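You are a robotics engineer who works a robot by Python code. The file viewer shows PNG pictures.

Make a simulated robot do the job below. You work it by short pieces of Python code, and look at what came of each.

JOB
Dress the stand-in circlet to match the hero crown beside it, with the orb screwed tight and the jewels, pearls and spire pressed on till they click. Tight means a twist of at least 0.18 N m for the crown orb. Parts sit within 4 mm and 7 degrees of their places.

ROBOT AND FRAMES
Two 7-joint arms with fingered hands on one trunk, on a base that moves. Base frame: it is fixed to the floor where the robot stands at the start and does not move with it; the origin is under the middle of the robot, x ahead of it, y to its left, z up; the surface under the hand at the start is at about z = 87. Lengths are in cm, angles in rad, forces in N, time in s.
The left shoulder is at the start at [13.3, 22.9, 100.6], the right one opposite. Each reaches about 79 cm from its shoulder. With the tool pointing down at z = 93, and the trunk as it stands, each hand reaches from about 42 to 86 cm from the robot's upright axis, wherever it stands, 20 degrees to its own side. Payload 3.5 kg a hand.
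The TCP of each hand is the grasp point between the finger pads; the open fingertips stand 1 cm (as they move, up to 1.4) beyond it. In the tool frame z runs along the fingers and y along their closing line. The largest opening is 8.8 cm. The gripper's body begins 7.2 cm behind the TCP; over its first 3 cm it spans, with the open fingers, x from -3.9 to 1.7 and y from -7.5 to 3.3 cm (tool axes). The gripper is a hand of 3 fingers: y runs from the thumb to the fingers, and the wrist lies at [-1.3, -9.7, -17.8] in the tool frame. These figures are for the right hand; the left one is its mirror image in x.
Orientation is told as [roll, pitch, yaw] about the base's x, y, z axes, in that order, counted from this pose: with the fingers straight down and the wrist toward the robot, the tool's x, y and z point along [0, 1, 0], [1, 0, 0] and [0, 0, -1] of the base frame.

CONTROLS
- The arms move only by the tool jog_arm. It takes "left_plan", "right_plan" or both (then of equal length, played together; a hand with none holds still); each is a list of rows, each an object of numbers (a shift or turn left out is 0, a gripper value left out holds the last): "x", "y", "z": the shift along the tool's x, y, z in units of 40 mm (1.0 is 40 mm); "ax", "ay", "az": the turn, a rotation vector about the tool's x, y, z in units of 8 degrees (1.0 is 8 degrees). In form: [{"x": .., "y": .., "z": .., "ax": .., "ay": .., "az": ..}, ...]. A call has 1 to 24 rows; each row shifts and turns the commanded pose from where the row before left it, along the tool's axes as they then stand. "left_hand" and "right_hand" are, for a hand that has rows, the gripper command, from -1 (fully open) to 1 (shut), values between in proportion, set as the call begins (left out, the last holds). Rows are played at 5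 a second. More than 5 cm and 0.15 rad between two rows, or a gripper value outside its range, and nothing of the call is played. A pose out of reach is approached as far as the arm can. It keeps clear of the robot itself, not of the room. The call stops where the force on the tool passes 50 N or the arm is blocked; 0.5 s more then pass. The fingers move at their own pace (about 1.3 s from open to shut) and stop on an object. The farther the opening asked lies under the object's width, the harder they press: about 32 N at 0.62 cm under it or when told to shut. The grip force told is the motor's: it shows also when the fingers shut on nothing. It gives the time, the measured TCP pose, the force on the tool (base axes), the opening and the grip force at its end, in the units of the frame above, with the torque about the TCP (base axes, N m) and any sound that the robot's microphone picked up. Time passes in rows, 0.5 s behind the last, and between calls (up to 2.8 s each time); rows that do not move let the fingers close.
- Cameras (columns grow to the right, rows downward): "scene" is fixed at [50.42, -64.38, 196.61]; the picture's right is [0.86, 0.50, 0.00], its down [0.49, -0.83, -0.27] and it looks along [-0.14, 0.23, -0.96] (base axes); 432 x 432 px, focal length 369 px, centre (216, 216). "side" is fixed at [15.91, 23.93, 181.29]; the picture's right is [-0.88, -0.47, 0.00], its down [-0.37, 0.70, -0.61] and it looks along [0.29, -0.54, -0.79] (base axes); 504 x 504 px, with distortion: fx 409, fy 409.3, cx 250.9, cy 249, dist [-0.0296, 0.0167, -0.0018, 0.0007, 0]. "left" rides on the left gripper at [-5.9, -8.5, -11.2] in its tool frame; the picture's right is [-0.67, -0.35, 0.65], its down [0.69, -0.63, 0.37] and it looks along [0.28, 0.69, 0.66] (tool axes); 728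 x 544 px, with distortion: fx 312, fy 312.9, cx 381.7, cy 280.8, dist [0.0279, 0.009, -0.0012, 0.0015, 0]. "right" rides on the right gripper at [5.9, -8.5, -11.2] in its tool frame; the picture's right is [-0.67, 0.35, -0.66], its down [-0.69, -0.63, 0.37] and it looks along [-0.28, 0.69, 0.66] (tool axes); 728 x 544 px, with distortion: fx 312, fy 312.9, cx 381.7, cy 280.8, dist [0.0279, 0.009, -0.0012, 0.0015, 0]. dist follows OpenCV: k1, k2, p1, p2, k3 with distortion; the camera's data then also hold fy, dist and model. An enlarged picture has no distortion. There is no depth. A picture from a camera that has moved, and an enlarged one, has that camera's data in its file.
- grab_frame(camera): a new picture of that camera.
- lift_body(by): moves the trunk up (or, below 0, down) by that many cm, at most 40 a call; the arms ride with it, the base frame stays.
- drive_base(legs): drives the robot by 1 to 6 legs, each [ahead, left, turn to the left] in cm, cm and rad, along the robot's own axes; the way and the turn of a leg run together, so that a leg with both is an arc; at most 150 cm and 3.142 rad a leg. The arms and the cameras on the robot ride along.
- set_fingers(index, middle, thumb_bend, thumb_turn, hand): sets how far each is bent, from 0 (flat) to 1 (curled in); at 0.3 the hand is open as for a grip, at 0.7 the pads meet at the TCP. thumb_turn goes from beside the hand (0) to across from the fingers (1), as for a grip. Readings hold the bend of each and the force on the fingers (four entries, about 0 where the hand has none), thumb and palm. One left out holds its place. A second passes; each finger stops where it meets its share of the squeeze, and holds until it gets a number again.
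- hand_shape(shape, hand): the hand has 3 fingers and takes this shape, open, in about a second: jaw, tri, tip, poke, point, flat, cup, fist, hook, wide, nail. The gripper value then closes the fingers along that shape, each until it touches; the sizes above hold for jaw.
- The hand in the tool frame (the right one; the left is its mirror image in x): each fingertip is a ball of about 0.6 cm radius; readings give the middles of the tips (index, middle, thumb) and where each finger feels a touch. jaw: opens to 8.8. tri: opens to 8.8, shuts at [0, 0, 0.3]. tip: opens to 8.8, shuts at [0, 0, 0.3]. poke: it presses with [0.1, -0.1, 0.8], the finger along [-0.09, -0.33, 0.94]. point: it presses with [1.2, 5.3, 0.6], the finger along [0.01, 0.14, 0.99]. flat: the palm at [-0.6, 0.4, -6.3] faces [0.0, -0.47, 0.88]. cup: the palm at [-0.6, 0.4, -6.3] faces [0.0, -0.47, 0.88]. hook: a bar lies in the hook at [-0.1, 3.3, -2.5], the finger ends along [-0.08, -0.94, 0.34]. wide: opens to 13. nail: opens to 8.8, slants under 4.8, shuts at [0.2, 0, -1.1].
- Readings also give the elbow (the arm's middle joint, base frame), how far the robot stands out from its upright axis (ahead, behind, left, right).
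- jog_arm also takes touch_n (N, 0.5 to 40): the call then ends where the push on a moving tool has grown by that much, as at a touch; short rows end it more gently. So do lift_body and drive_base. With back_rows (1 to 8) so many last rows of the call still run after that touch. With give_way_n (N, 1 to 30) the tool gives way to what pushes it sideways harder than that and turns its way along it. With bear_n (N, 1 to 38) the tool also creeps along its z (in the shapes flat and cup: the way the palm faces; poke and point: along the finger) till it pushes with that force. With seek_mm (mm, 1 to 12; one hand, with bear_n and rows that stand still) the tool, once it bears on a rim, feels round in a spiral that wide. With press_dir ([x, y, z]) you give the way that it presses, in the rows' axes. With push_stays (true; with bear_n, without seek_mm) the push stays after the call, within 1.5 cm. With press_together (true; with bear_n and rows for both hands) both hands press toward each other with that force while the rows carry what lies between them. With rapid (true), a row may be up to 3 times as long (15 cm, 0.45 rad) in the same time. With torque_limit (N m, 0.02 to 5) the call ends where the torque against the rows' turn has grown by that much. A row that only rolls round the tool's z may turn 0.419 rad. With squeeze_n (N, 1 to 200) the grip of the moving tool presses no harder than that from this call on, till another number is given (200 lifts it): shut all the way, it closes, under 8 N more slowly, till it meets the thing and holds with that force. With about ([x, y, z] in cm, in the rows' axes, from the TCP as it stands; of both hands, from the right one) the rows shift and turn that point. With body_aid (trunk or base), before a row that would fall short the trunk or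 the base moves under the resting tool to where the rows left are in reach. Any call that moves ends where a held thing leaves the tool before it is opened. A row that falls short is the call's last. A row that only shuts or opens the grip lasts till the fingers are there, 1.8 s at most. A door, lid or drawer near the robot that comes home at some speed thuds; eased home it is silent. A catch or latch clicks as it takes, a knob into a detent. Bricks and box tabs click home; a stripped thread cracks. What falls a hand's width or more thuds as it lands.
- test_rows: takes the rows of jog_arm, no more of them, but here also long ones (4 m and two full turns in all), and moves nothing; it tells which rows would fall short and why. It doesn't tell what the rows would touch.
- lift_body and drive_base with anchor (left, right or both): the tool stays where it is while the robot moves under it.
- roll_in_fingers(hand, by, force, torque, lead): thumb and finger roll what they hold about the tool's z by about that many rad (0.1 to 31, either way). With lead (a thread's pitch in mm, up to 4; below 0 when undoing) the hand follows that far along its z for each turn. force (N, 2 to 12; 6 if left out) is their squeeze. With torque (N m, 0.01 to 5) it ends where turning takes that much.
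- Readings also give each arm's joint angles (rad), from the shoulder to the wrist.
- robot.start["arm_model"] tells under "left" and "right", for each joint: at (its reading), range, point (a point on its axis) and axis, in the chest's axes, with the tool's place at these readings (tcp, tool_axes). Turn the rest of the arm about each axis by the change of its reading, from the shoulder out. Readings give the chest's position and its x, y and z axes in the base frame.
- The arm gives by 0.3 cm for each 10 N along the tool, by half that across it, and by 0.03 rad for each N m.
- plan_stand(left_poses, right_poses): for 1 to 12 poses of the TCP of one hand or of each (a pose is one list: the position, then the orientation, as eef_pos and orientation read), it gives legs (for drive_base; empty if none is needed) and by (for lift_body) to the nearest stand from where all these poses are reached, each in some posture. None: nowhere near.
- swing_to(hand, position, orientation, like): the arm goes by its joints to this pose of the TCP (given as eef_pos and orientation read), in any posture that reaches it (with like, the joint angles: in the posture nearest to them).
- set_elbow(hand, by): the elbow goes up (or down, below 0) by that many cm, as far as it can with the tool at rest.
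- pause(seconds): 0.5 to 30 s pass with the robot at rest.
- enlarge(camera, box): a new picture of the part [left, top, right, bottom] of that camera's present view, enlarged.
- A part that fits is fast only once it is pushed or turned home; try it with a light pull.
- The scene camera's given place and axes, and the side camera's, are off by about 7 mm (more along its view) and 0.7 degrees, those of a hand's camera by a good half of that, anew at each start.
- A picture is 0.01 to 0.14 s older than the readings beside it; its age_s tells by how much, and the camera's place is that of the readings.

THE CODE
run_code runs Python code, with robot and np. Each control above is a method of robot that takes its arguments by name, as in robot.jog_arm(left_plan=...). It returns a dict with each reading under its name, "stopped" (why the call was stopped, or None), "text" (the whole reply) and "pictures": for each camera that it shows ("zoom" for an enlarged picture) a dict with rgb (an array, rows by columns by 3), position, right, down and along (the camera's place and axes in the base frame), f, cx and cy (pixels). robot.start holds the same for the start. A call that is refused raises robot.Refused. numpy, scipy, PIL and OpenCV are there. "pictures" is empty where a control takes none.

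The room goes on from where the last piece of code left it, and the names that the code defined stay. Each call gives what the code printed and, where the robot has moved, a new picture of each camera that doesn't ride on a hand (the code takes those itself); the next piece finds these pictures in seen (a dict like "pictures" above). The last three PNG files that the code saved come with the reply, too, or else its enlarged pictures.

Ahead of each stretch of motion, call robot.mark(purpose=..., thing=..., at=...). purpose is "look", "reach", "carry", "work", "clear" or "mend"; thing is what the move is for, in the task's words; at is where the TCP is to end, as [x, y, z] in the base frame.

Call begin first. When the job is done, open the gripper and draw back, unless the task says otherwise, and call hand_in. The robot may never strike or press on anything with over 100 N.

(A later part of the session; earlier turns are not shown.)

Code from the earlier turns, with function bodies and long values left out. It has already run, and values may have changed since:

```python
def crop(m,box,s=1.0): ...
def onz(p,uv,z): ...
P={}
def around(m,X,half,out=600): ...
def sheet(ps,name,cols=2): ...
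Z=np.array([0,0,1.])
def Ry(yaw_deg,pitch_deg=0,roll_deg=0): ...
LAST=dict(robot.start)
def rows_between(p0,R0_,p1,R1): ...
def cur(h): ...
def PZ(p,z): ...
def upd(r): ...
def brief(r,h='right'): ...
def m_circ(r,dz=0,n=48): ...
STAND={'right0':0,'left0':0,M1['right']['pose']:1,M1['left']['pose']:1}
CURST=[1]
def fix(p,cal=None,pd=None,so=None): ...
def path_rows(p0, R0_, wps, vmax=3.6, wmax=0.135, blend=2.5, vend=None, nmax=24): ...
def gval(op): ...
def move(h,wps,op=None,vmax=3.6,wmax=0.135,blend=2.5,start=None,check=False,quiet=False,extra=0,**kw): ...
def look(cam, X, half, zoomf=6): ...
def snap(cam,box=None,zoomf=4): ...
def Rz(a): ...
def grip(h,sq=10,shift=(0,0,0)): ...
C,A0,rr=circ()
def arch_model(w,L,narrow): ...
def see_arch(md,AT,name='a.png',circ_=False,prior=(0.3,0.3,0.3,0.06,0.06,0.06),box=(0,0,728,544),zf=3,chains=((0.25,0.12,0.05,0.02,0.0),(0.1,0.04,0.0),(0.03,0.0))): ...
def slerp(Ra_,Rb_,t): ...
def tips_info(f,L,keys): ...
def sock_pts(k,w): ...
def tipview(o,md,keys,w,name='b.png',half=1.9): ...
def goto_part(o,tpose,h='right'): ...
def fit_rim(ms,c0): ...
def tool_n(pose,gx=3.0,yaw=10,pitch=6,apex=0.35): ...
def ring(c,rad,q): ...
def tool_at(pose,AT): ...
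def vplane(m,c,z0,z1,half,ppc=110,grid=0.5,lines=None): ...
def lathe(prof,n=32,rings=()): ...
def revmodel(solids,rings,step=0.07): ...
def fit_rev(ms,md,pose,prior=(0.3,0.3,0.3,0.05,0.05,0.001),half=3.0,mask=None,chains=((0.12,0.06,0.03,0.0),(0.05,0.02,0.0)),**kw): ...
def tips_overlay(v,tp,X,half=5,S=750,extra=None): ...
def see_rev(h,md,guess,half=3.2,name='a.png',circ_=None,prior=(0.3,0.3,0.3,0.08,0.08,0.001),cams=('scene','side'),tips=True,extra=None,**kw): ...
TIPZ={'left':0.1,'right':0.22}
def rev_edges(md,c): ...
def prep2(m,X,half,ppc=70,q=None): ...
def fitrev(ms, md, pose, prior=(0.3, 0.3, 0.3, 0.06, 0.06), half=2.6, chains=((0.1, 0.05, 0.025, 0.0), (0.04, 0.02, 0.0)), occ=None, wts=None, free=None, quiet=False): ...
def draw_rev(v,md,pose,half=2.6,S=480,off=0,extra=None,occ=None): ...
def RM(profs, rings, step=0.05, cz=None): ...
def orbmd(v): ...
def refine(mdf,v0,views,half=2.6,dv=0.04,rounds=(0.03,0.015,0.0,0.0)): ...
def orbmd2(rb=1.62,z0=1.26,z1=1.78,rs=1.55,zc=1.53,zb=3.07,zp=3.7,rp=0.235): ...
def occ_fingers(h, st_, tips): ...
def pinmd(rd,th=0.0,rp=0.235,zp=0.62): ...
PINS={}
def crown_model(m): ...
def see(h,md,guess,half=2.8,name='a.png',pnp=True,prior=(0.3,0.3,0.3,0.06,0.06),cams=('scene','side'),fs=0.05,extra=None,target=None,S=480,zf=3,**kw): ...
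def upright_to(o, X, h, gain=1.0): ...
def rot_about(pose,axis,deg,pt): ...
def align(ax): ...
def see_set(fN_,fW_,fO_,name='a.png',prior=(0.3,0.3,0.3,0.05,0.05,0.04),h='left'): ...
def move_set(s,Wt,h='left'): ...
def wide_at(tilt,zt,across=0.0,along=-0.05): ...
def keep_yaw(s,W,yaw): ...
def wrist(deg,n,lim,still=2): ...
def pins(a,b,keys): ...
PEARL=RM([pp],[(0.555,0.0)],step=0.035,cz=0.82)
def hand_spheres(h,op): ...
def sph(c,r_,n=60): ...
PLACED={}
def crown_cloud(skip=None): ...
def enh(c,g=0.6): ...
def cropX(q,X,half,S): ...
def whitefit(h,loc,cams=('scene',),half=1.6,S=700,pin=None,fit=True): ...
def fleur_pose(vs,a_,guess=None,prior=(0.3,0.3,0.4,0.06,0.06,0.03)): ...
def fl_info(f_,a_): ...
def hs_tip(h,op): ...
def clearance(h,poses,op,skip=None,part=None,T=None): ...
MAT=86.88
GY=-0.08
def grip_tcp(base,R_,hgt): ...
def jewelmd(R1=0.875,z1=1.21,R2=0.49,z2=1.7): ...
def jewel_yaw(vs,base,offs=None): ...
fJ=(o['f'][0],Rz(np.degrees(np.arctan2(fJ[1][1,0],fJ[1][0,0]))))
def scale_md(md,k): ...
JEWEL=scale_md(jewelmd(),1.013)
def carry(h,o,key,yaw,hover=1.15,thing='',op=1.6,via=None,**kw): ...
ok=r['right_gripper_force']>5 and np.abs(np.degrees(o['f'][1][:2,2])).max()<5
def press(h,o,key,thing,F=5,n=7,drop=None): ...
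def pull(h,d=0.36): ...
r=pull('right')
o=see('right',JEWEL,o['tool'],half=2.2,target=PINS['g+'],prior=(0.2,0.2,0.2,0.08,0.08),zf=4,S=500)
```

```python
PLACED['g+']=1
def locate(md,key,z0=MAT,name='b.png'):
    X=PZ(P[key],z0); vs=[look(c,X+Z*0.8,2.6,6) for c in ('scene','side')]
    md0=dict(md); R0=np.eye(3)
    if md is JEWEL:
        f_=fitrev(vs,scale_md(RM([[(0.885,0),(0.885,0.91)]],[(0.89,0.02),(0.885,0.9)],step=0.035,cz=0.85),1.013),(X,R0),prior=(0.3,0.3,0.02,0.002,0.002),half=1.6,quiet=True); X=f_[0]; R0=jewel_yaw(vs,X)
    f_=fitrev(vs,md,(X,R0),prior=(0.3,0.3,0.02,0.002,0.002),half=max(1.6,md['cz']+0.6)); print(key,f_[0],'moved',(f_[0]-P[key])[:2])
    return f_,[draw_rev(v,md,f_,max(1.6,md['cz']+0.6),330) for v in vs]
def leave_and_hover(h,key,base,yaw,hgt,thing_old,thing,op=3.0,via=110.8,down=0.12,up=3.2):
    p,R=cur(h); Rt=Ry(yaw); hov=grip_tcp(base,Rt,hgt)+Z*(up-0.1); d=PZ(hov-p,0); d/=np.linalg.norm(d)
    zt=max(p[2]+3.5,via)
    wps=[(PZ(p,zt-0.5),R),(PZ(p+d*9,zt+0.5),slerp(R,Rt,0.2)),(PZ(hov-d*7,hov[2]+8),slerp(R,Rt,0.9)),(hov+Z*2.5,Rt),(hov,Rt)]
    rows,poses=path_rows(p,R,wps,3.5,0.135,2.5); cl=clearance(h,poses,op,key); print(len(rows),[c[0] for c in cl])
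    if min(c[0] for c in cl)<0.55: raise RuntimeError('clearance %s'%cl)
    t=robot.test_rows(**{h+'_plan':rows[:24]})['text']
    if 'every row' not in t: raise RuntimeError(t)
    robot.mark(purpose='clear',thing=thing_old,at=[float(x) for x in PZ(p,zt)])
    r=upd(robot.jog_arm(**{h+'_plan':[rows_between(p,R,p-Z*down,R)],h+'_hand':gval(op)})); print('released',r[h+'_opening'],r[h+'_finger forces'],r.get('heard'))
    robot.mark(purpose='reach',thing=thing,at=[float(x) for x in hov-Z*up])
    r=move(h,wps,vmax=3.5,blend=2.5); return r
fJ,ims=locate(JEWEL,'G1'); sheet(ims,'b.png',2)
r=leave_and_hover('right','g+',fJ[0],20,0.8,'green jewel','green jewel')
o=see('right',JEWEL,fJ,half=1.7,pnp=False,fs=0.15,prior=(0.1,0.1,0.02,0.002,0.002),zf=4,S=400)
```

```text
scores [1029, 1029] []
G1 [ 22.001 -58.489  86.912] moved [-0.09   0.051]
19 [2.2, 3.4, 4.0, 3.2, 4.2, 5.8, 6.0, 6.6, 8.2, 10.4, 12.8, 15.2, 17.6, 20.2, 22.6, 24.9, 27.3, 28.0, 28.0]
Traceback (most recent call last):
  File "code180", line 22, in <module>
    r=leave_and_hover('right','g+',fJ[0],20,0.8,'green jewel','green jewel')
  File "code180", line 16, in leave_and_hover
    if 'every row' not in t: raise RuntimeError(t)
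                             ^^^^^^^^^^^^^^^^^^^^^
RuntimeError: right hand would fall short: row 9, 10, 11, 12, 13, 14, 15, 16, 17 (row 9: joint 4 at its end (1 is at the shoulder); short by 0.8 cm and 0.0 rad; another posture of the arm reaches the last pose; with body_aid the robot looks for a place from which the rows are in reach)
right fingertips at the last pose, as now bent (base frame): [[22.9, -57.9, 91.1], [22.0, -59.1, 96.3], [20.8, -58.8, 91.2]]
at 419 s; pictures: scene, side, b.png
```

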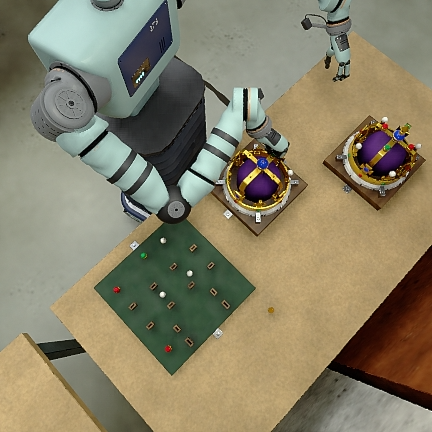

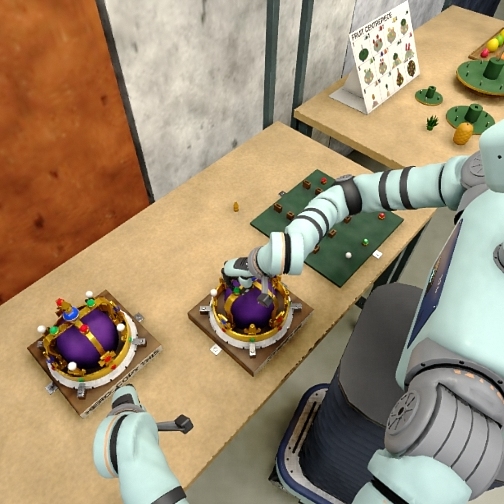

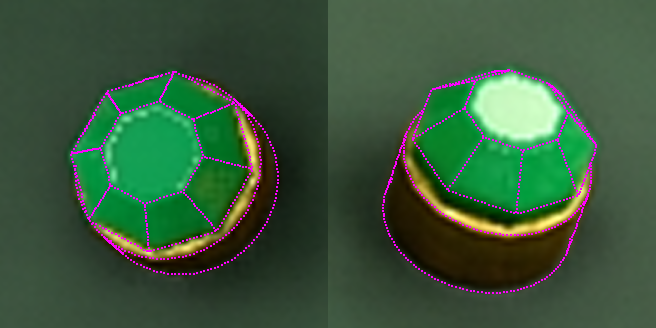

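```python
def transfer_wps(top,Rtop,low,Rlow,zt,bulge,zmid,ymid=None):
    # from the crown (top) to the mat (low); reversed for carrying
    d=PZ(low-top,0); L=np.linalg.norm(d); d/=L; n=np.array([-d[1],d[0],0]); n*=np.sign(n[0])
    k=min(9+max(0,(C-top)@d),L*0.35)
    return [(PZ(top,zt-0.5),Rtop),(PZ(top+d*k+n*bulge*0.5,zt+0.3),slerp(Rtop,Rlow,0.2)),(PZ(top+d*(k+(L-k)*0.5)+n*bulge,zmid),slerp(Rtop,Rlow,0.65)),(PZ(low-d*2.5+n*bulge*0.2,low[2]+2.2),Rlow)]
def leave_and_hover(h,key,base,yaw,hgt,thing_old,thing,op=3.0,via=110.8,down=0.12,up=3.2,shift=(0,0,0)):
    p,R=cur(h); Rt=Ry(yaw); hov=grip_tcp(base,Rt,hgt)+Z*(up-0.1); zt=max(p[2]+3.5,via)
    for bulge,zmid in ((0,103),(3,101),(5,100),(7,99),(9,99)):
        wps=transfer_wps(p,R,hov,Rt,zt,bulge,zmid)+[(hov,Rt)]
        rows,poses=path_rows(p,R,wps,3.5,0.135,2.5); cl=clearance(h,poses,op,key); t=robot.test_rows(**{h+'_plan':rows[:24]})['text']
        if min(c[0] for c in cl)>0.55 and 'every row' in t: break
    else: raise RuntimeError('%s %s'%(cl,t))
    print(bulge,len(rows),[c[0] for c in cl])
    robot.mark(purpose='clear',thing=thing_old,at=[float(x) for x in PZ(p,zt)])
    r=upd(robot.jog_arm(**{h+'_plan':[rows_between(p,R,p-Z*down+np.array(shift),R)],h+'_hand':gval(op)})); print('released',r[h+'_opening'],r[h+'_finger forces'],r.get('heard'))
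    robot.mark(purpose='reach',thing=thing,at=[float(x) for x in hov-Z*up])
    r=move(h,wps,vmax=3.5,blend=2.5); return r
def carry(h,o,key,yaw,hover=1.15,thing='',op=1.6,via=0,part=None,**kw):
    p,R=cur(h); Rt=Ry(yaw); T_=o['tool']; tgt=PINS[key]+Z*(hover-0.1)-Rt@T_[0]; zt=max(tgt[2]+3.0,via); low=p+Z*3.2
    for bulge,zmid in ((0,103),(3,101),(5,100),(7,99),(9,99)):
        wps=[(low,R)]+transfer_wps(tgt,Rt,low,R,zt,bulge,zmid)[::-1]+[(tgt,Rt)]
        rows,poses=path_rows(p,R,wps,3.4,0.135,2.5); cl=clearance(h,poses,op,key,[T_[0][0],T_[0][1],T_[0][2]-0.8,1.0]); t=robot.test_rows(**{h+'_plan':rows[:24]})['text']
        if min(c[0] for c in cl)>0.7 and 'every row' in t: break
    else: raise RuntimeError('%s %s'%(cl,t))
    print(bulge,len(rows),[c[0] for c in cl])
    robot.mark(purpose='carry',thing=thing,at=[float(x) for x in tgt-Z*hover])
    r=move(h,wps,vmax=3.4,blend=2.5,**kw); print(r[h+'_finger forces'],r.get(h+'_touch')); return r
r=leave_and_hover('right','g+',fJ[0],30,0.8,'green jewel','green jewel')
o=see('right',JEWEL,fJ,half=1.7,pnp=False,fs=0.15,prior=(0.1,0.1,0.02,0.002,0.002),zf=4,S=400)
X=PZ(C,100.5); a=look('scene',X,11,6); b=look('side',X,11,6); sheet([around(v,X,11,600) for v in (a,b)],'b.png',2)
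```

```text
3 19 [2.2, 3.3, 3.9, 3.2, 4.2, 6.4, 7.3, 7.2, 8.1, 9.7, 11.7, 13.5, 15.5, 17.6, 20.0, 22.5, 25.2, 26.8, 27.7]
released 1.41 [0.5, 0.0, 0.0, 0.0, 0.4, 0.0] None
t 424.5 stopped: None | pos [22.03, -58.51, 91.25] rpy [ 0.11  0.23 29.79] F [0.1, -0.1, 0.1] T [0.0, 0.0, 0.01] open 2.85 grip 0.0
    right joints allow a turn about the tool's z of : [1.92, -0.175]
   rows 19 err [-0.04  -0.061 -0.082] deg [-0.01  0.26 -0.21] q [-0.641, 1.407, -0.208, 2.168, 0.997, -0.375, 0.171] tips [[0.08, 2.1, 0.41], [-0.7, -0.43, -4.03], [0.05, -2.14, 0.32]]
scores [1025, 1024] [[-0.08, 0.11, 0.09]]
part [ 22.006 -58.481  86.919] tilt deg [0. 0.] | in tool [-0.043  0.064  4.509] tilt [0.1 0. ] | st-cur [-0.097  0.029  0.178]
   tips from part (tool x,y; height) [[0.12, 2.04, 3.88], [-0.66, -0.49, 8.32], [0.09, -2.2, 3.97]]
at 425 s; pictures: scene, side, a.png, b.png
```

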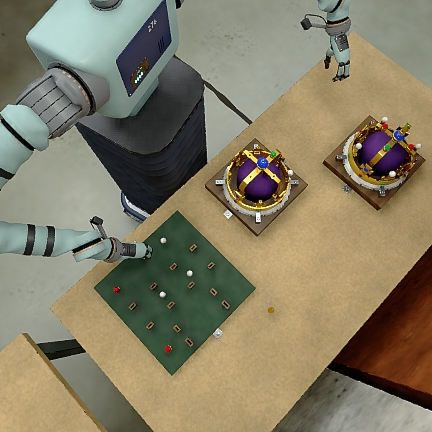

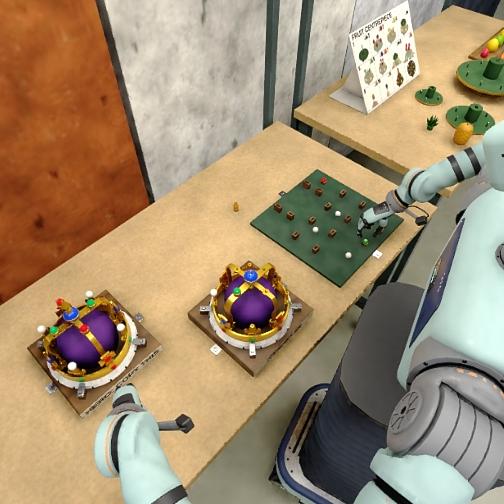

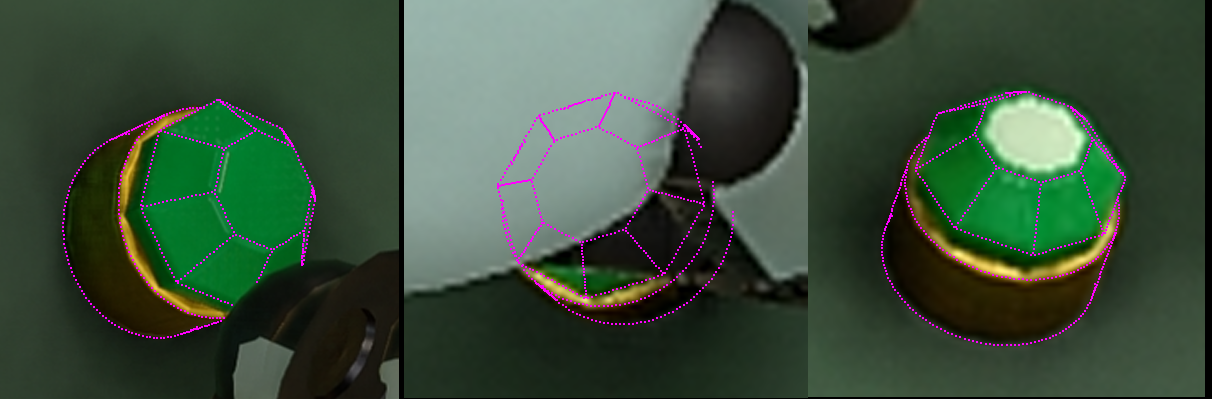

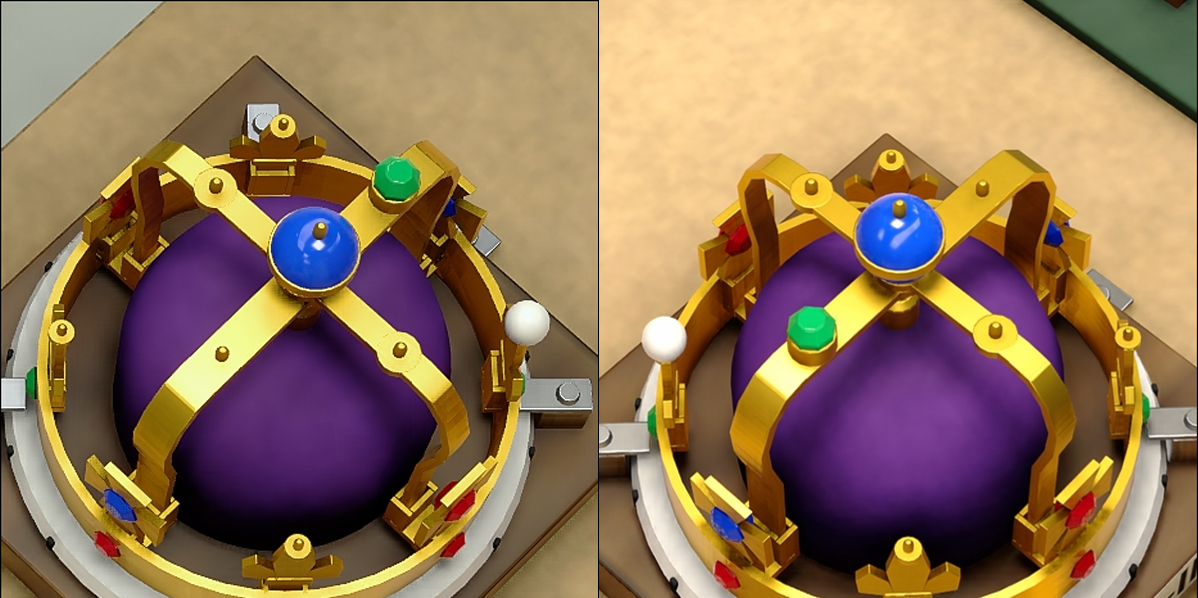

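```python
def pick(h,md,o,zr,sq=15,half=2.0,cams=('side',),prior_t=0.06):
    f0=o['f']; p,R=cur(h); dp=p-o['st'][0]; tgt=grip_tcp(f0[0],R,0.8)+dp*0.7; tgt[2]=zr
    r=move(h,[(tgt,R)],vmax=1.1,quiet=True)
    o=see(h,md,f0,half=half+0.4,pnp=False,fs=0.1,cams=cams,prior=(0.1,0.1,0.02,0.002,0.002),zf=4,S=400,name='c.png',quiet=True)
    t_=o['tool'][0]; dz=cur(h)[0][2]-zr; print('at grip: z reading',cur(h)[0][2],'touch',r.get(h+'_touch'))
    sh=np.array([t_[0],t_[1]-GY,np.clip(dz,-0.2,0.2)*0.8]); sh[np.abs(sh)<0.06]=0
    if np.abs(sh[:2]).max()>0.45: raise RuntimeError('off %s'%sh)
    r=grip(h,sq=sq,shift=sh)
    o=see(h,md,o['f'],half=half,pnp=False,fs=0.1,cams=cams,prior=(0.2,0.2,0.1,prior_t,prior_t),zf=4,S=400,name='b.png',quiet=True)
    o['ok']=r[h+'_gripper_force']>4 and np.abs(np.degrees(o['f'][1][:2,2])).max()<5 and abs(o['tool'][0][0])<0.25
    return o
def leave_and_hover(h,key,base,yaw,hgt,thing_old,thing,op=3.0,via=110.8,up=3.2):
    p,R=cur(h); Rt=Ry(yaw); hov=grip_tcp(base,Rt,hgt)+Z*(up-0.1); zt=max(p[2]+3.5,via)
    for bulge,zmid in ((0,103),(3,101),(5,100),(7,99),(9,99)):
        wps=transfer_wps(p,R,hov,Rt,zt,bulge,min(zmid,zt))+[(hov,Rt)]
        rows,poses=path_rows(p,R,wps,3.5,0.135,2.5); cl=clearance(h,poses,op,key); t=robot.test_rows(**{h+'_plan':rows[:24]})['text']
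        if min(c[0] for c in cl)>0.55 and 'every row' in t: break
    else: raise RuntimeError('%s %s'%(cl,t))
    print(bulge,len(rows),[c[0] for c in cl])
    if cur_open(h)<op-0.5:
        robot.mark(purpose='clear',thing=thing_old,at=[float(x) for x in PZ(p,zt)])
        r=upd(robot.jog_arm(**{h+'_plan':[{'x':0.0}],h+'_hand':gval(op)})); print('released',r[h+'_opening'],r[h+'_finger forces'],r.get('heard'))
    robot.mark(purpose='reach',thing=thing,at=[float(x) for x in hov-Z*up])
    r=move(h,wps,vmax=3.5,blend=2.5); return r
def cur_open(h): return LAST[h+'_opening']
pins(a,b,['g-','r+','r-','p135','p225','p315'])
o=pick('right',JEWEL,o,88.0)
if o['ok']:
    r=carry('right',o,'g-',0,thing='green jewel',via=108.5)
    o=see('right',JEWEL,o['tool'],half=2.2,target=PINS['g-'],extra=m_circ(0.11,0.63,16)[0]+PINS['g-'],prior=(0.2,0.2,0.2,0.08,0.08),zf=4,S=500)
```

```text
g- [ 39.207 -26.191 102.709] moved [-0.026  0.036 -0.004] r 4.42 326
r+ [ 44.618 -23.041 103.118] moved [-0.034  0.049  0.001] r 4.44 536
r- [ 35.933 -20.775 103.131] moved [-0.038  0.025 -0.006] r 4.54 567
p135 [ 36.025 -14.561  97.432] moved [-0.    -0.003  0.005] r 8.52 489
p225 [ 32.906 -26.26   97.42 ] moved [-0.005  0.003 -0.012] r 8.60 431
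p315 [ 44.645 -29.241  97.436] moved [-0.002  0.003 -0.01 ] r 8.51 479
part [ 22.017 -58.478  86.92 ] tilt deg [-0.   0.1] | in tool [-0.075 -0.039  1.291] tilt [ 0.1 -0. ] | st-cur [ 0.065 -0.114 -0.028]
   tips from part (tool x,y; height) [[0.16, 2.14, 0.66], [-0.62, -0.39, 5.1], [0.13, -2.1, 0.75]] 
at grip: z reading 88.24 touch None
grip: F None [2.1, 0.7, 5.2] open 0.92 grip 10.0 ff [5.8, 0.0, 0.1, 0.1, 2.0, 0.0] touch [[0.07, 1.15, 0.92], None, [-0.02, -0.99, 0.37]] tips [[0.01, 1.19, 0.42], [-0.7, -0.43, -4.03], [0.06, -1.46, 0.29]] None
part [ 22.097 -58.541  86.912] tilt deg [-0.5  0.2] | in tool [-0.141 -0.04   1.342] tilt [ 0.6 -0.3] | st-cur [ 0.033 -0.006  0.145]
   tips from part (tool x,y; height) [[0.15, 1.23, 0.7], [-0.56, -0.39, 5.15], [0.2, -1.42, 0.84]] 
3 17 [28.2, 27.6, 25.4, 23.0, 20.8, 18.8, 17.0, 15.1, 13.2, 11.2, 9.4, 8.0, 6.1, 4.4, 3.1, 2.0, 1.0]
t 429.2 stopped: stopped in row 11 (right hand): the held thing left the tool; the commanded pose is now the measured one | pos [32.86, -43.56, 103.61] rpy [-0.23  0.06 15.07] F [-0.1, -0.4, 0.4] T [-0.01, 0.05, 0.0] open 0.0 grip 3.5
    right joints allow a turn about the tool's z of : [0.175, -5.236]
    heard : thud
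    stopped in row 11 (right hand) : the held thing left the tool; the commanded pose is now the measured one
   rows 17 err [ -6.387 -17.51   -1.491] deg [-0.24  0.03 15.07] q [0.195, 1.065, -0.445, 2.494, 1.103, -1.634, 1.285] tips [[0.21, 0.32, 0.3], [-0.79, -0.29, -3.86], [-0.02, -0.69, 0.33]]
[0.1, 0.0, 0.0, 0.0, 0.0, 0.0] None
pnp [0.088 0.033 0.079] [ 1.6  0.4 -1. ] n 1766 score 827
scores [246, 200] [[0.02, 0.11, -0.01]]
part [ 33.263 -43.291 102.876] tilt deg [ 5.1 13.8] | in tool [0.047 0.246 0.864] tilt [11.9  8.4] | st-cur [0.179 0.163 0.131]
   tips from part (tool x,y; height) [[0.16, 0.07, 0.38], [-0.84, -0.54, 4.1], [-0.07, -0.94, 0.15]] OFF [ -5.944 -17.1     0.167]
at 429 s; pictures: scene, side, c.png, b.png, a.png
```

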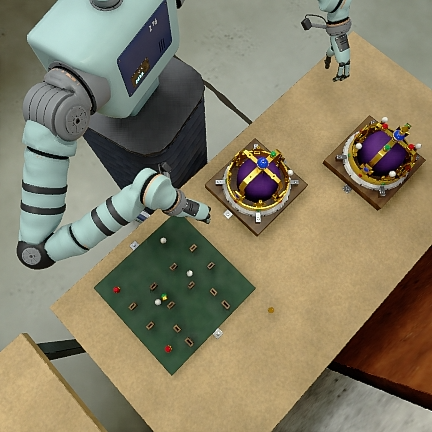

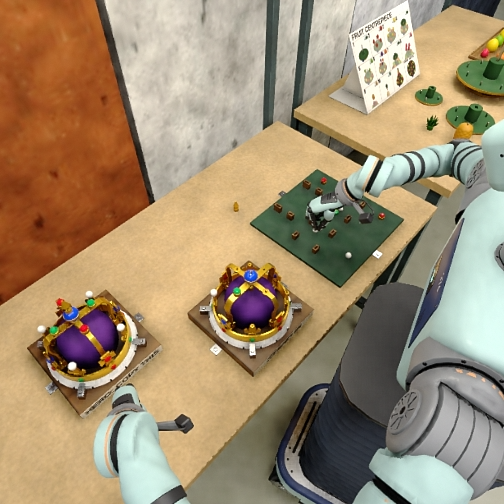

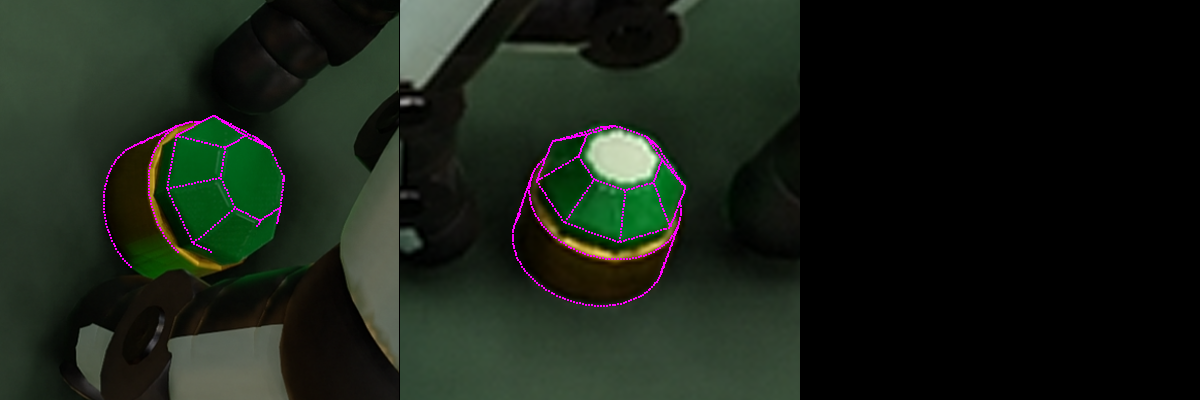

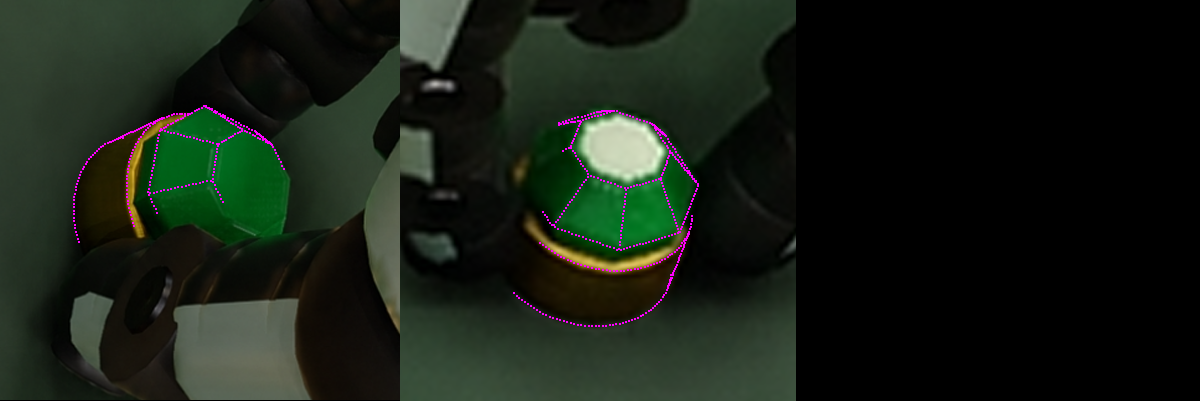

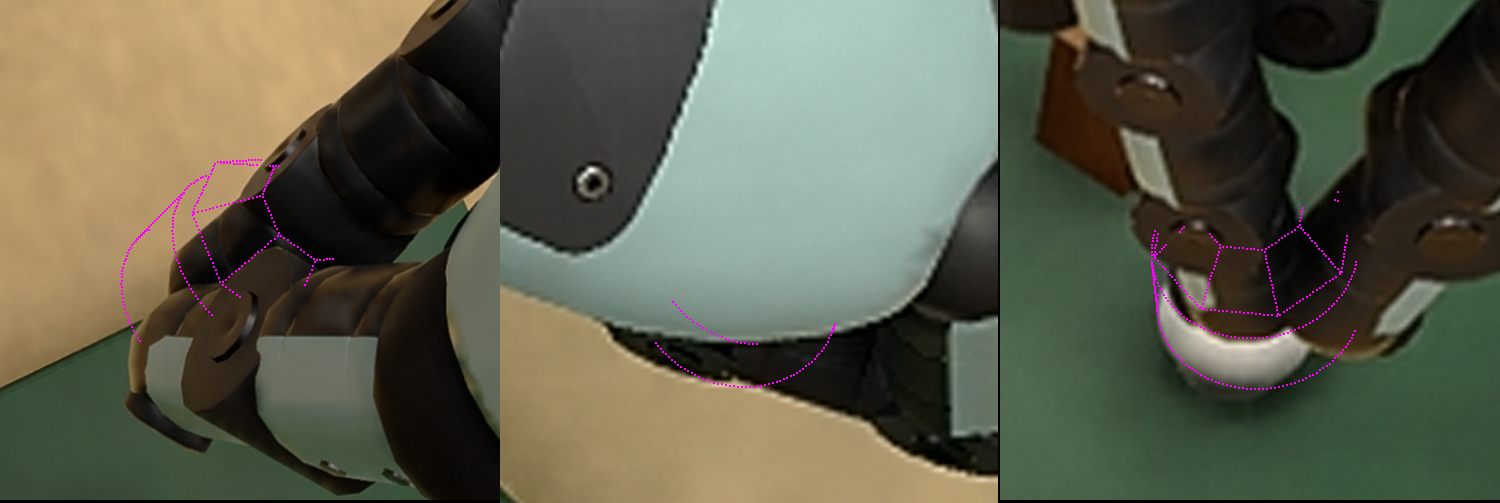

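```python
X=np.array([32.5,-66.5,87.5]); a=look('scene',X,6,6); b=look('side',X,6,6); m=snap('right',[0,0,728,544],3); STAND.setdefault(m['pose'],CURST[0])
A=snap('scene',[80,200,270,390],5)
sheet([around(a,X,5,700),around(b,X,5,700),crop(m,[0,0,m['rgb'].shape[1],m['rgb'].shape[0]],700/m['rgb'].shape[1]),crop(A,[0,0,A['rgb'].shape[1],A['rgb'].shape[0]],700/A['rgb'].shape[1])],'a.png',2)
```

```text
at 429 s; pictures: a.png
```

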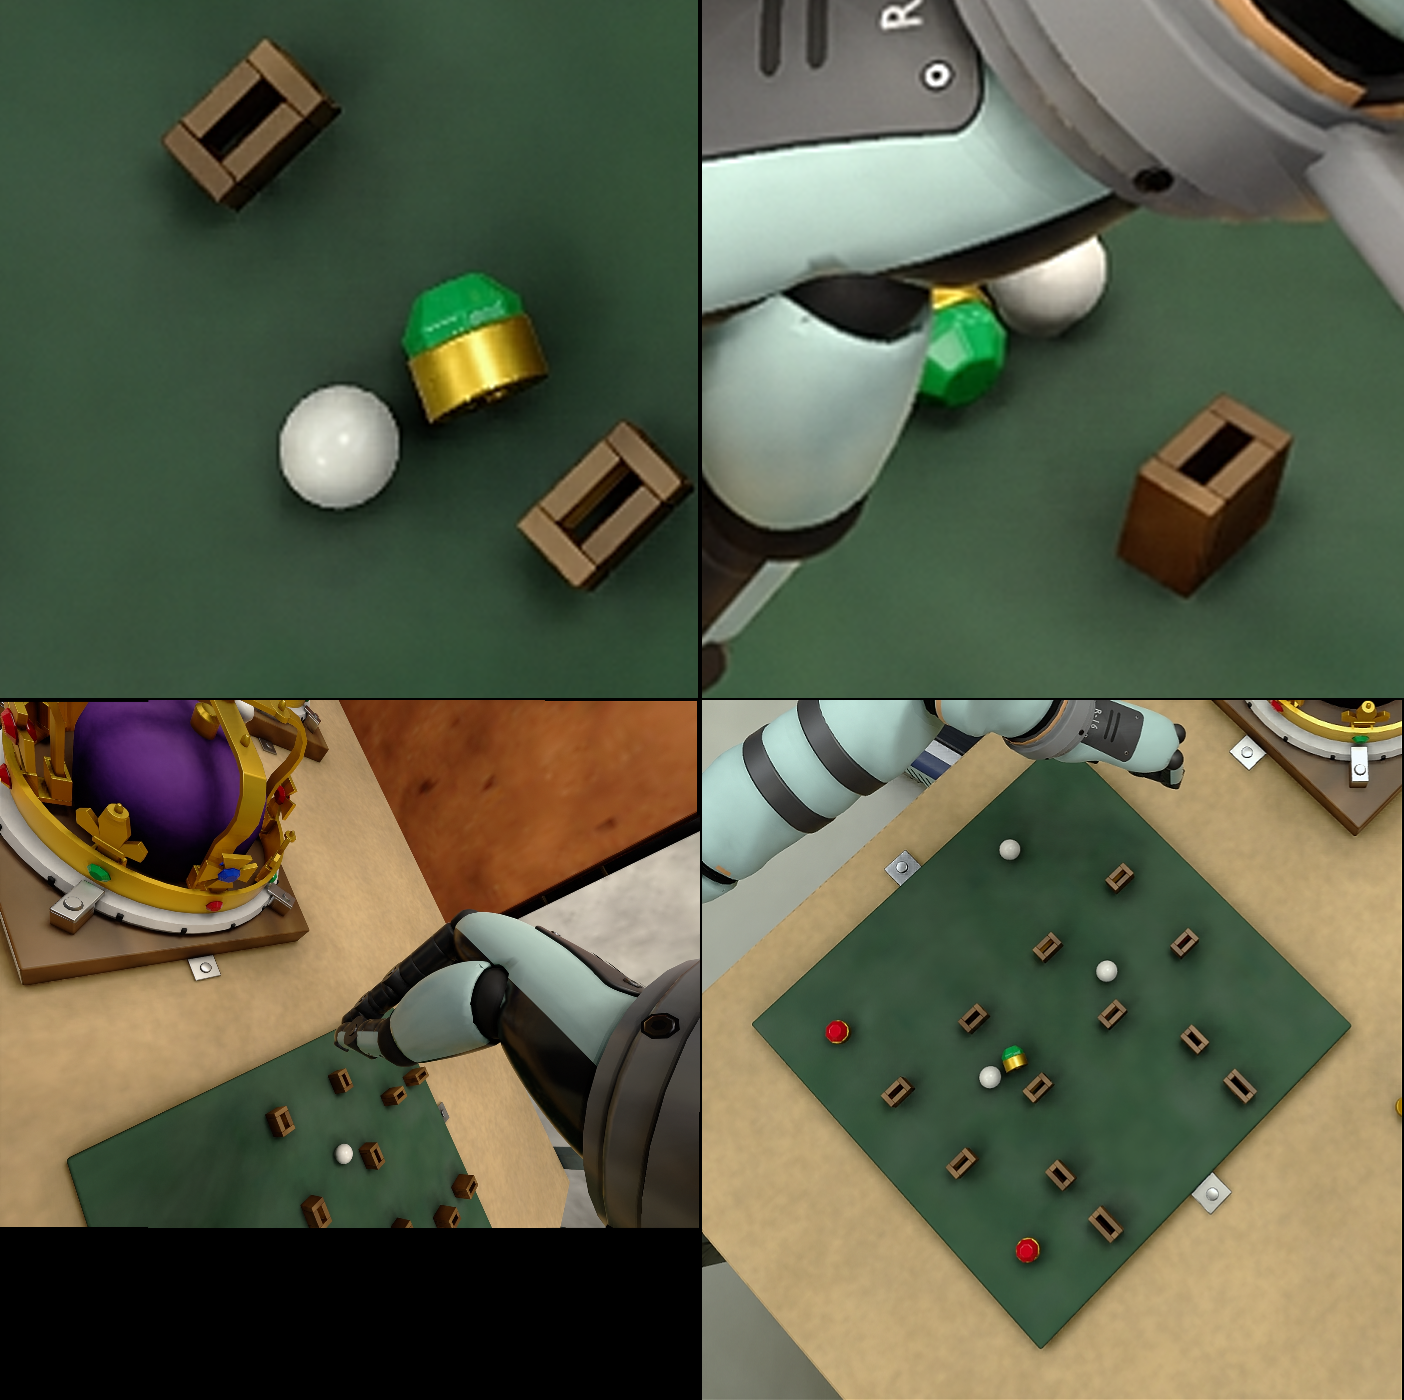

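```python
qa=fix(a); ca=around(a,X,5,700)
ca=cropX(qa,X,5,700)
pc=onz(ca,[340,445],87.75) if False else None
cc=around(a,X,5,700)
```

```text
at 429 s; pictures: none, as the robot has not moved
```

```python
ca=cropX(qa,X,5,700)
pc=onz(ca,[340,445],87.72); jb=onz(ca,[489,396],87.78); jt=onz(ca,[452,282],87.78); print(pc,jb,jt,np.linalg.norm(jt-jb))
ax=(jt-jb)/np.linalg.norm(jt-jb); print(np.degrees(np.arctan2(ax[1],ax[0])))
def frame_z(ax,yaw=0):
    x=np.cross(Z,ax); x/=np.linalg.norm(x); return np.stack([x,np.cross(ax,x),ax],1)@Rz(yaw)
best=None
for y in (0,11,22,33):
    f_=fitrev([a],JEWEL,(jb,frame_z(ax,y)),prior=(0.2,0.03,0.2,0.08,0.08) if y==0 else (0.1,0.1,0.2,0.08,0.08),half=1.7,quiet=True)
    if best is None or fitrev.score>best[0]: best=(fitrev.score,f_)
fG=best[1]; print(best[0],fG[0],fG[1][:,2])
fPc=fitrev([a,b],PEARL,(pc-Z*0.82,np.eye(3)),prior=(0.2,0.2,0.1,0.3,0.3),half=1.4); print(fPc[0],np.degrees(fPc[1][:2,2]))
fPc0=fitrev([a,b],PEARL,(pc-Z*0.82,np.eye(3)),prior=(0.2,0.2,0.1,0.002,0.002),half=1.4); print(fPc0[0])
sheet([draw_rev(a,JEWEL,fG,1.7,450),draw_rev(b,JEWEL,fG,1.7,450),draw_rev(a,PEARL,fPc0,1.5,450),draw_rev(b,PEARL,fPc0,1.5,450),around(b,pc,1.5,450),around(look('side',P['pA'],2,6),P['pA'],1.5,450)],'a.png',3)
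```

```text
[ 33.119 -67.668  87.72 ] [ 34.588 -66.021  87.78 ] [ 33.275 -64.948  87.78 ] 1.69627782882405
140.72146875446307
315.58224325045336 [ 34.642 -66.067  87.808] [-0.8    0.6   -0.035]
scores [359, 478] []
[ 33.332 -67.895  86.865] [-15.583  14.159]
scores [338, 338] []
[ 33.141 -67.69   86.948]
at 429 s; pictures: a.png
```

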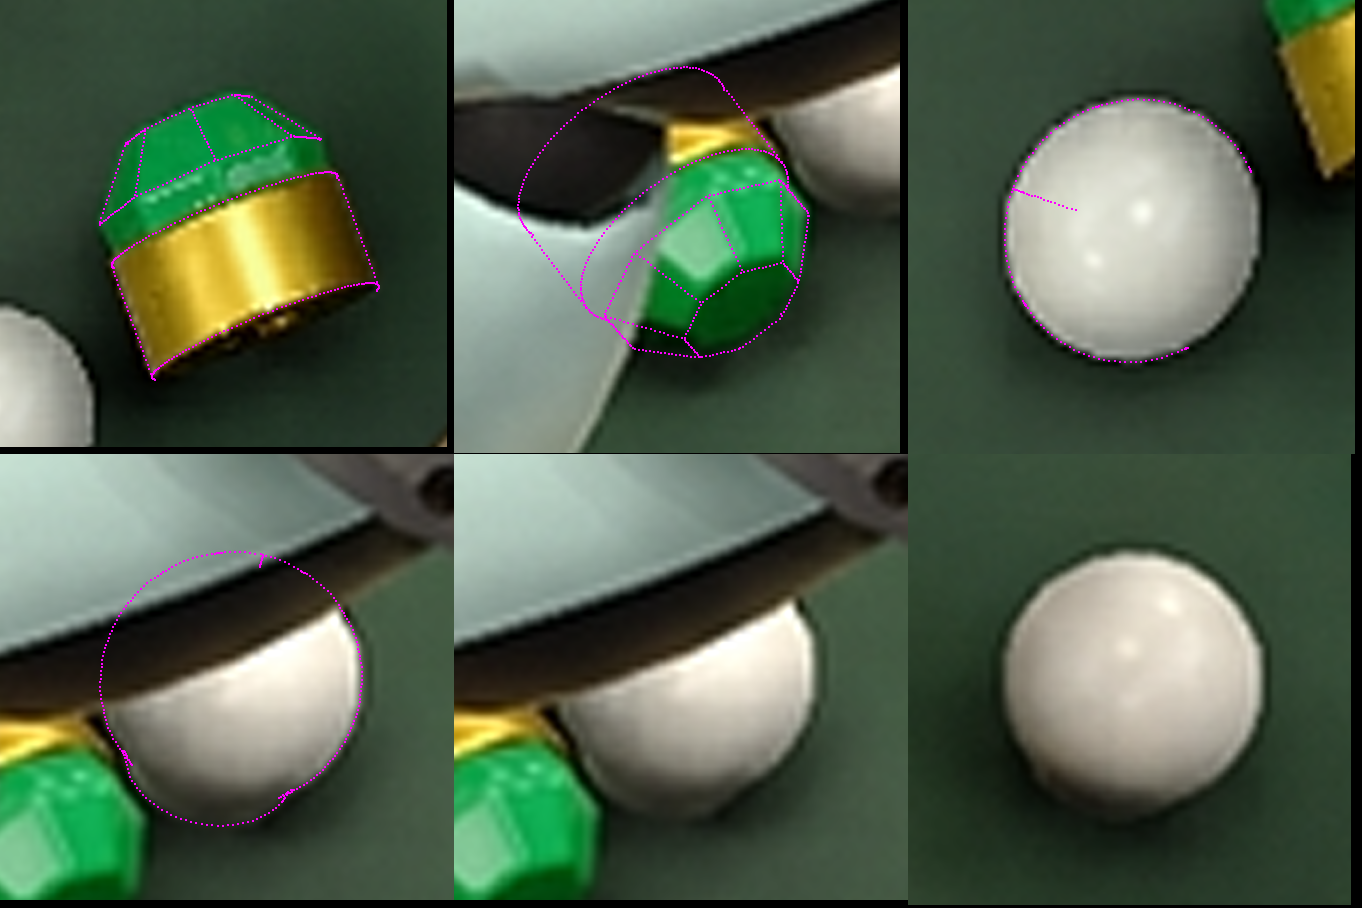

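```python
fP=(PZ(fPc0[0],86.92),np.eye(3)); p,R=cur('right'); Rt=Ry(-32); hov=grip_tcp(fP[0],Rt,0.85)+Z*3.1
robot.mark(purpose='reach',thing='pearl',at=[float(x) for x in hov-Z*3.1])
r=move('right',[(hov+np.array([0,4,5]),Rt),(hov,Rt)],op=2.8,vmax=3.4,blend=3,check=True)
o=see('right',PEARL,fP,half=2.0,pnp=False,fs=0.15,prior=(0.1,0.1,0.02,0.002,0.002),zf=4,S=400,name='b.png')
def descend(h,md,o,hgt,half=2.4,cams=('side',)):
    f0=o['f']; p,R=cur(h); tips=np.array(LAST[h+'_fingertips'])[[0,2]]; c=tips.mean(0)+[0,0,TIPZ[h]]; c[1]=GY
    tgt=f0[0]+f0[1][:,2]*hgt-R@c+(p-o['st'][0])
    r=move(h,[(tgt,R)],vmax=1.0,quiet=True); print('touch',r.get(h+'_touch'),'F',r[h+'_ft_force'],'tips',r[h+'_fingertips'])
    return see(h,md,f0,half=half,pnp=False,fs=0.1,cams=cams,prior=(0.1,0.1,0.02,0.002,0.002),zf=4,S=600,quiet=True)
o=descend('right',PEARL,o,0.88)
```

```text
t 432.1 stopped: None | pos [33.38, -67.72, 91.43] rpy [  0.06   0.17 -31.86] F [0.1, 0.1, 0.2] T [-0.01, -0.01, 0.01] open 2.78 grip 0.1
    right joints allow a turn about the tool's z of : [2.793, -0.698]
   rows 10 err [0.172 0.012 0.04 ] deg [0.14 0.12 0.14] q [-0.26, 1.075, -0.157, 1.979, 0.71, -1.22, 1.459] tips [[-0.09, 2.0, 0.31], [-0.79, -0.29, -3.86], [-0.03, -2.03, 0.34]]
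scores [495, 494] [[0.01, 0.12, 0.18]]
part [ 33.137 -67.698  86.921] tilt deg [-0.  0.] | in tool [-0.173 -0.154  4.745] tilt [ 0.1 -0.1] | st-cur [-0.022  0.076  0.236]
   tips from part (tool x,y; height) [[0.08, 2.15, 4.21], [-0.62, -0.14, 8.38], [0.14, -1.88, 4.19]] 
touch [[0.37, 2.11, 1.02], None, None] F [0.3, -0.6, 0.8] tips [[-0.09, 2.0, 0.31], [-0.79, -0.29, -3.86], [-0.03, -2.03, 0.34]]
part [ 33.137 -67.714  86.912] tilt deg [-0.  0.] | in tool [-0.077 -0.034  1.288] tilt [ 0.2 -0.1] | st-cur [-0.034  0.071  0.22 ]
   tips from part (tool x,y; height) [[-0.01, 2.03, 0.76], [-0.71, -0.26, 4.93], [0.05, -2.0, 0.73]]
at 434 s; pictures: scene, side, b.png, a.png
```

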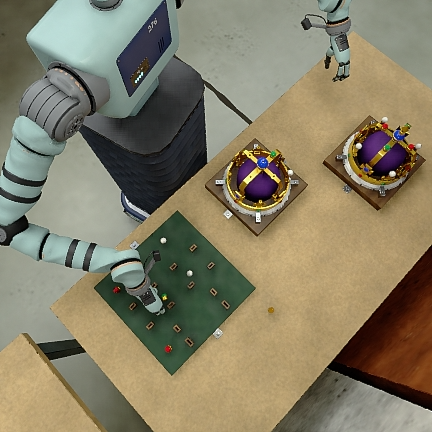

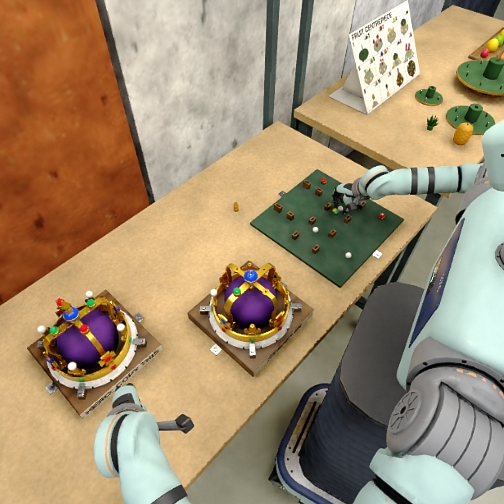

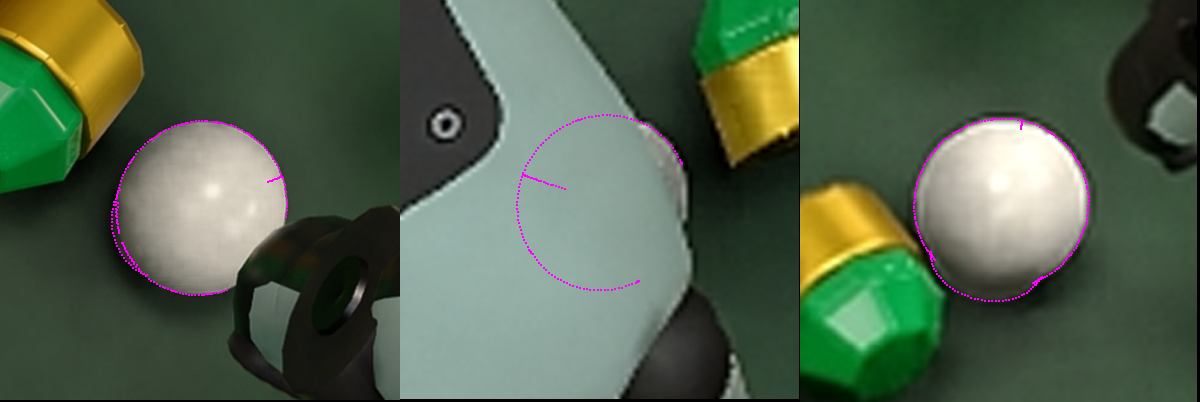

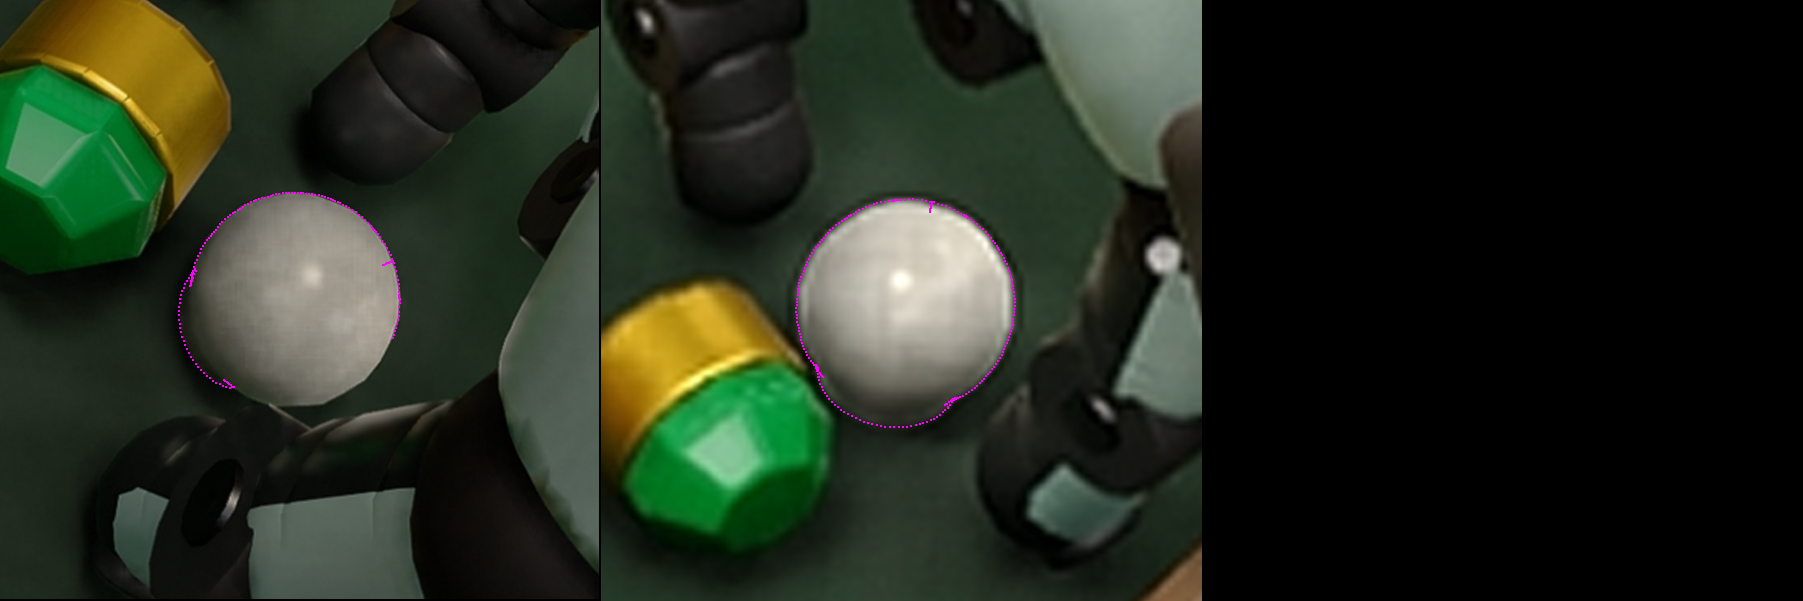

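```python
def softgrip(h,sq=4,shift=(0,0,0)):
    r=upd(robot.jog_arm(**{h+'_plan':[dict(x=float(shift[0]/4),y=float(shift[1]/4),z=float(shift[2]/4)),{'x':0.0},{'x':0.0}],h+'_hand':1},squeeze_n=sq))
    for i in range(4):
        ff=r[h+'_finger forces']
        if min(ff[0],ff[4])>0.4*sq: break
        r=upd(robot.jog_arm(**{h+'_plan':[{'x':0.0}]*2}))
    print('t',r['t'],'tries',i,'F',r[h+'_ft_force'],'open',r[h+'_opening'],'grip',r[h+'_gripper_force'],'ff',r[h+'_finger forces'],'touch',r.get(h+'_touch'),'tips',r[h+'_fingertips']); return r
r=softgrip('right',4,(0,0,-0.12))
o=see('right',PEARL,o['f'],half=2.0,pnp=False,fs=0.1,cams=('side',),prior=(0.2,0.2,0.1,0.06,0.06),zf=4,S=600)
```

```text
t 434.7 tries 0 F [-0.6, 0.4, 0.2] open 1.29 grip 4.0 ff [3.1, 0.0, 0.1, 0.1, 3.3, 0.1] touch [[0.06, 0.78, 0.31], None, [0.11, -0.85, 0.33]] tips [[0.03, 1.18, 0.27], [-0.86, -0.31, -4.25], [0.0, -1.27, 0.15]]
scores [279, 279] [[0.04, 0.04, 0.03]]
part [ 33.338 -67.83   86.899] tilt deg [-3.7  1.5] | in tool [-0.058  0.08   1.265] tilt [-0.6 -4. ] | st-cur [0.01  0.039 0.084]
   tips from part (tool x,y; height) [[0.09, 1.1, 0.69], [-0.8, -0.39, 5.32], [0.06, -1.35, 0.99]]
at 435 s; pictures: scene, side, a.png
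```

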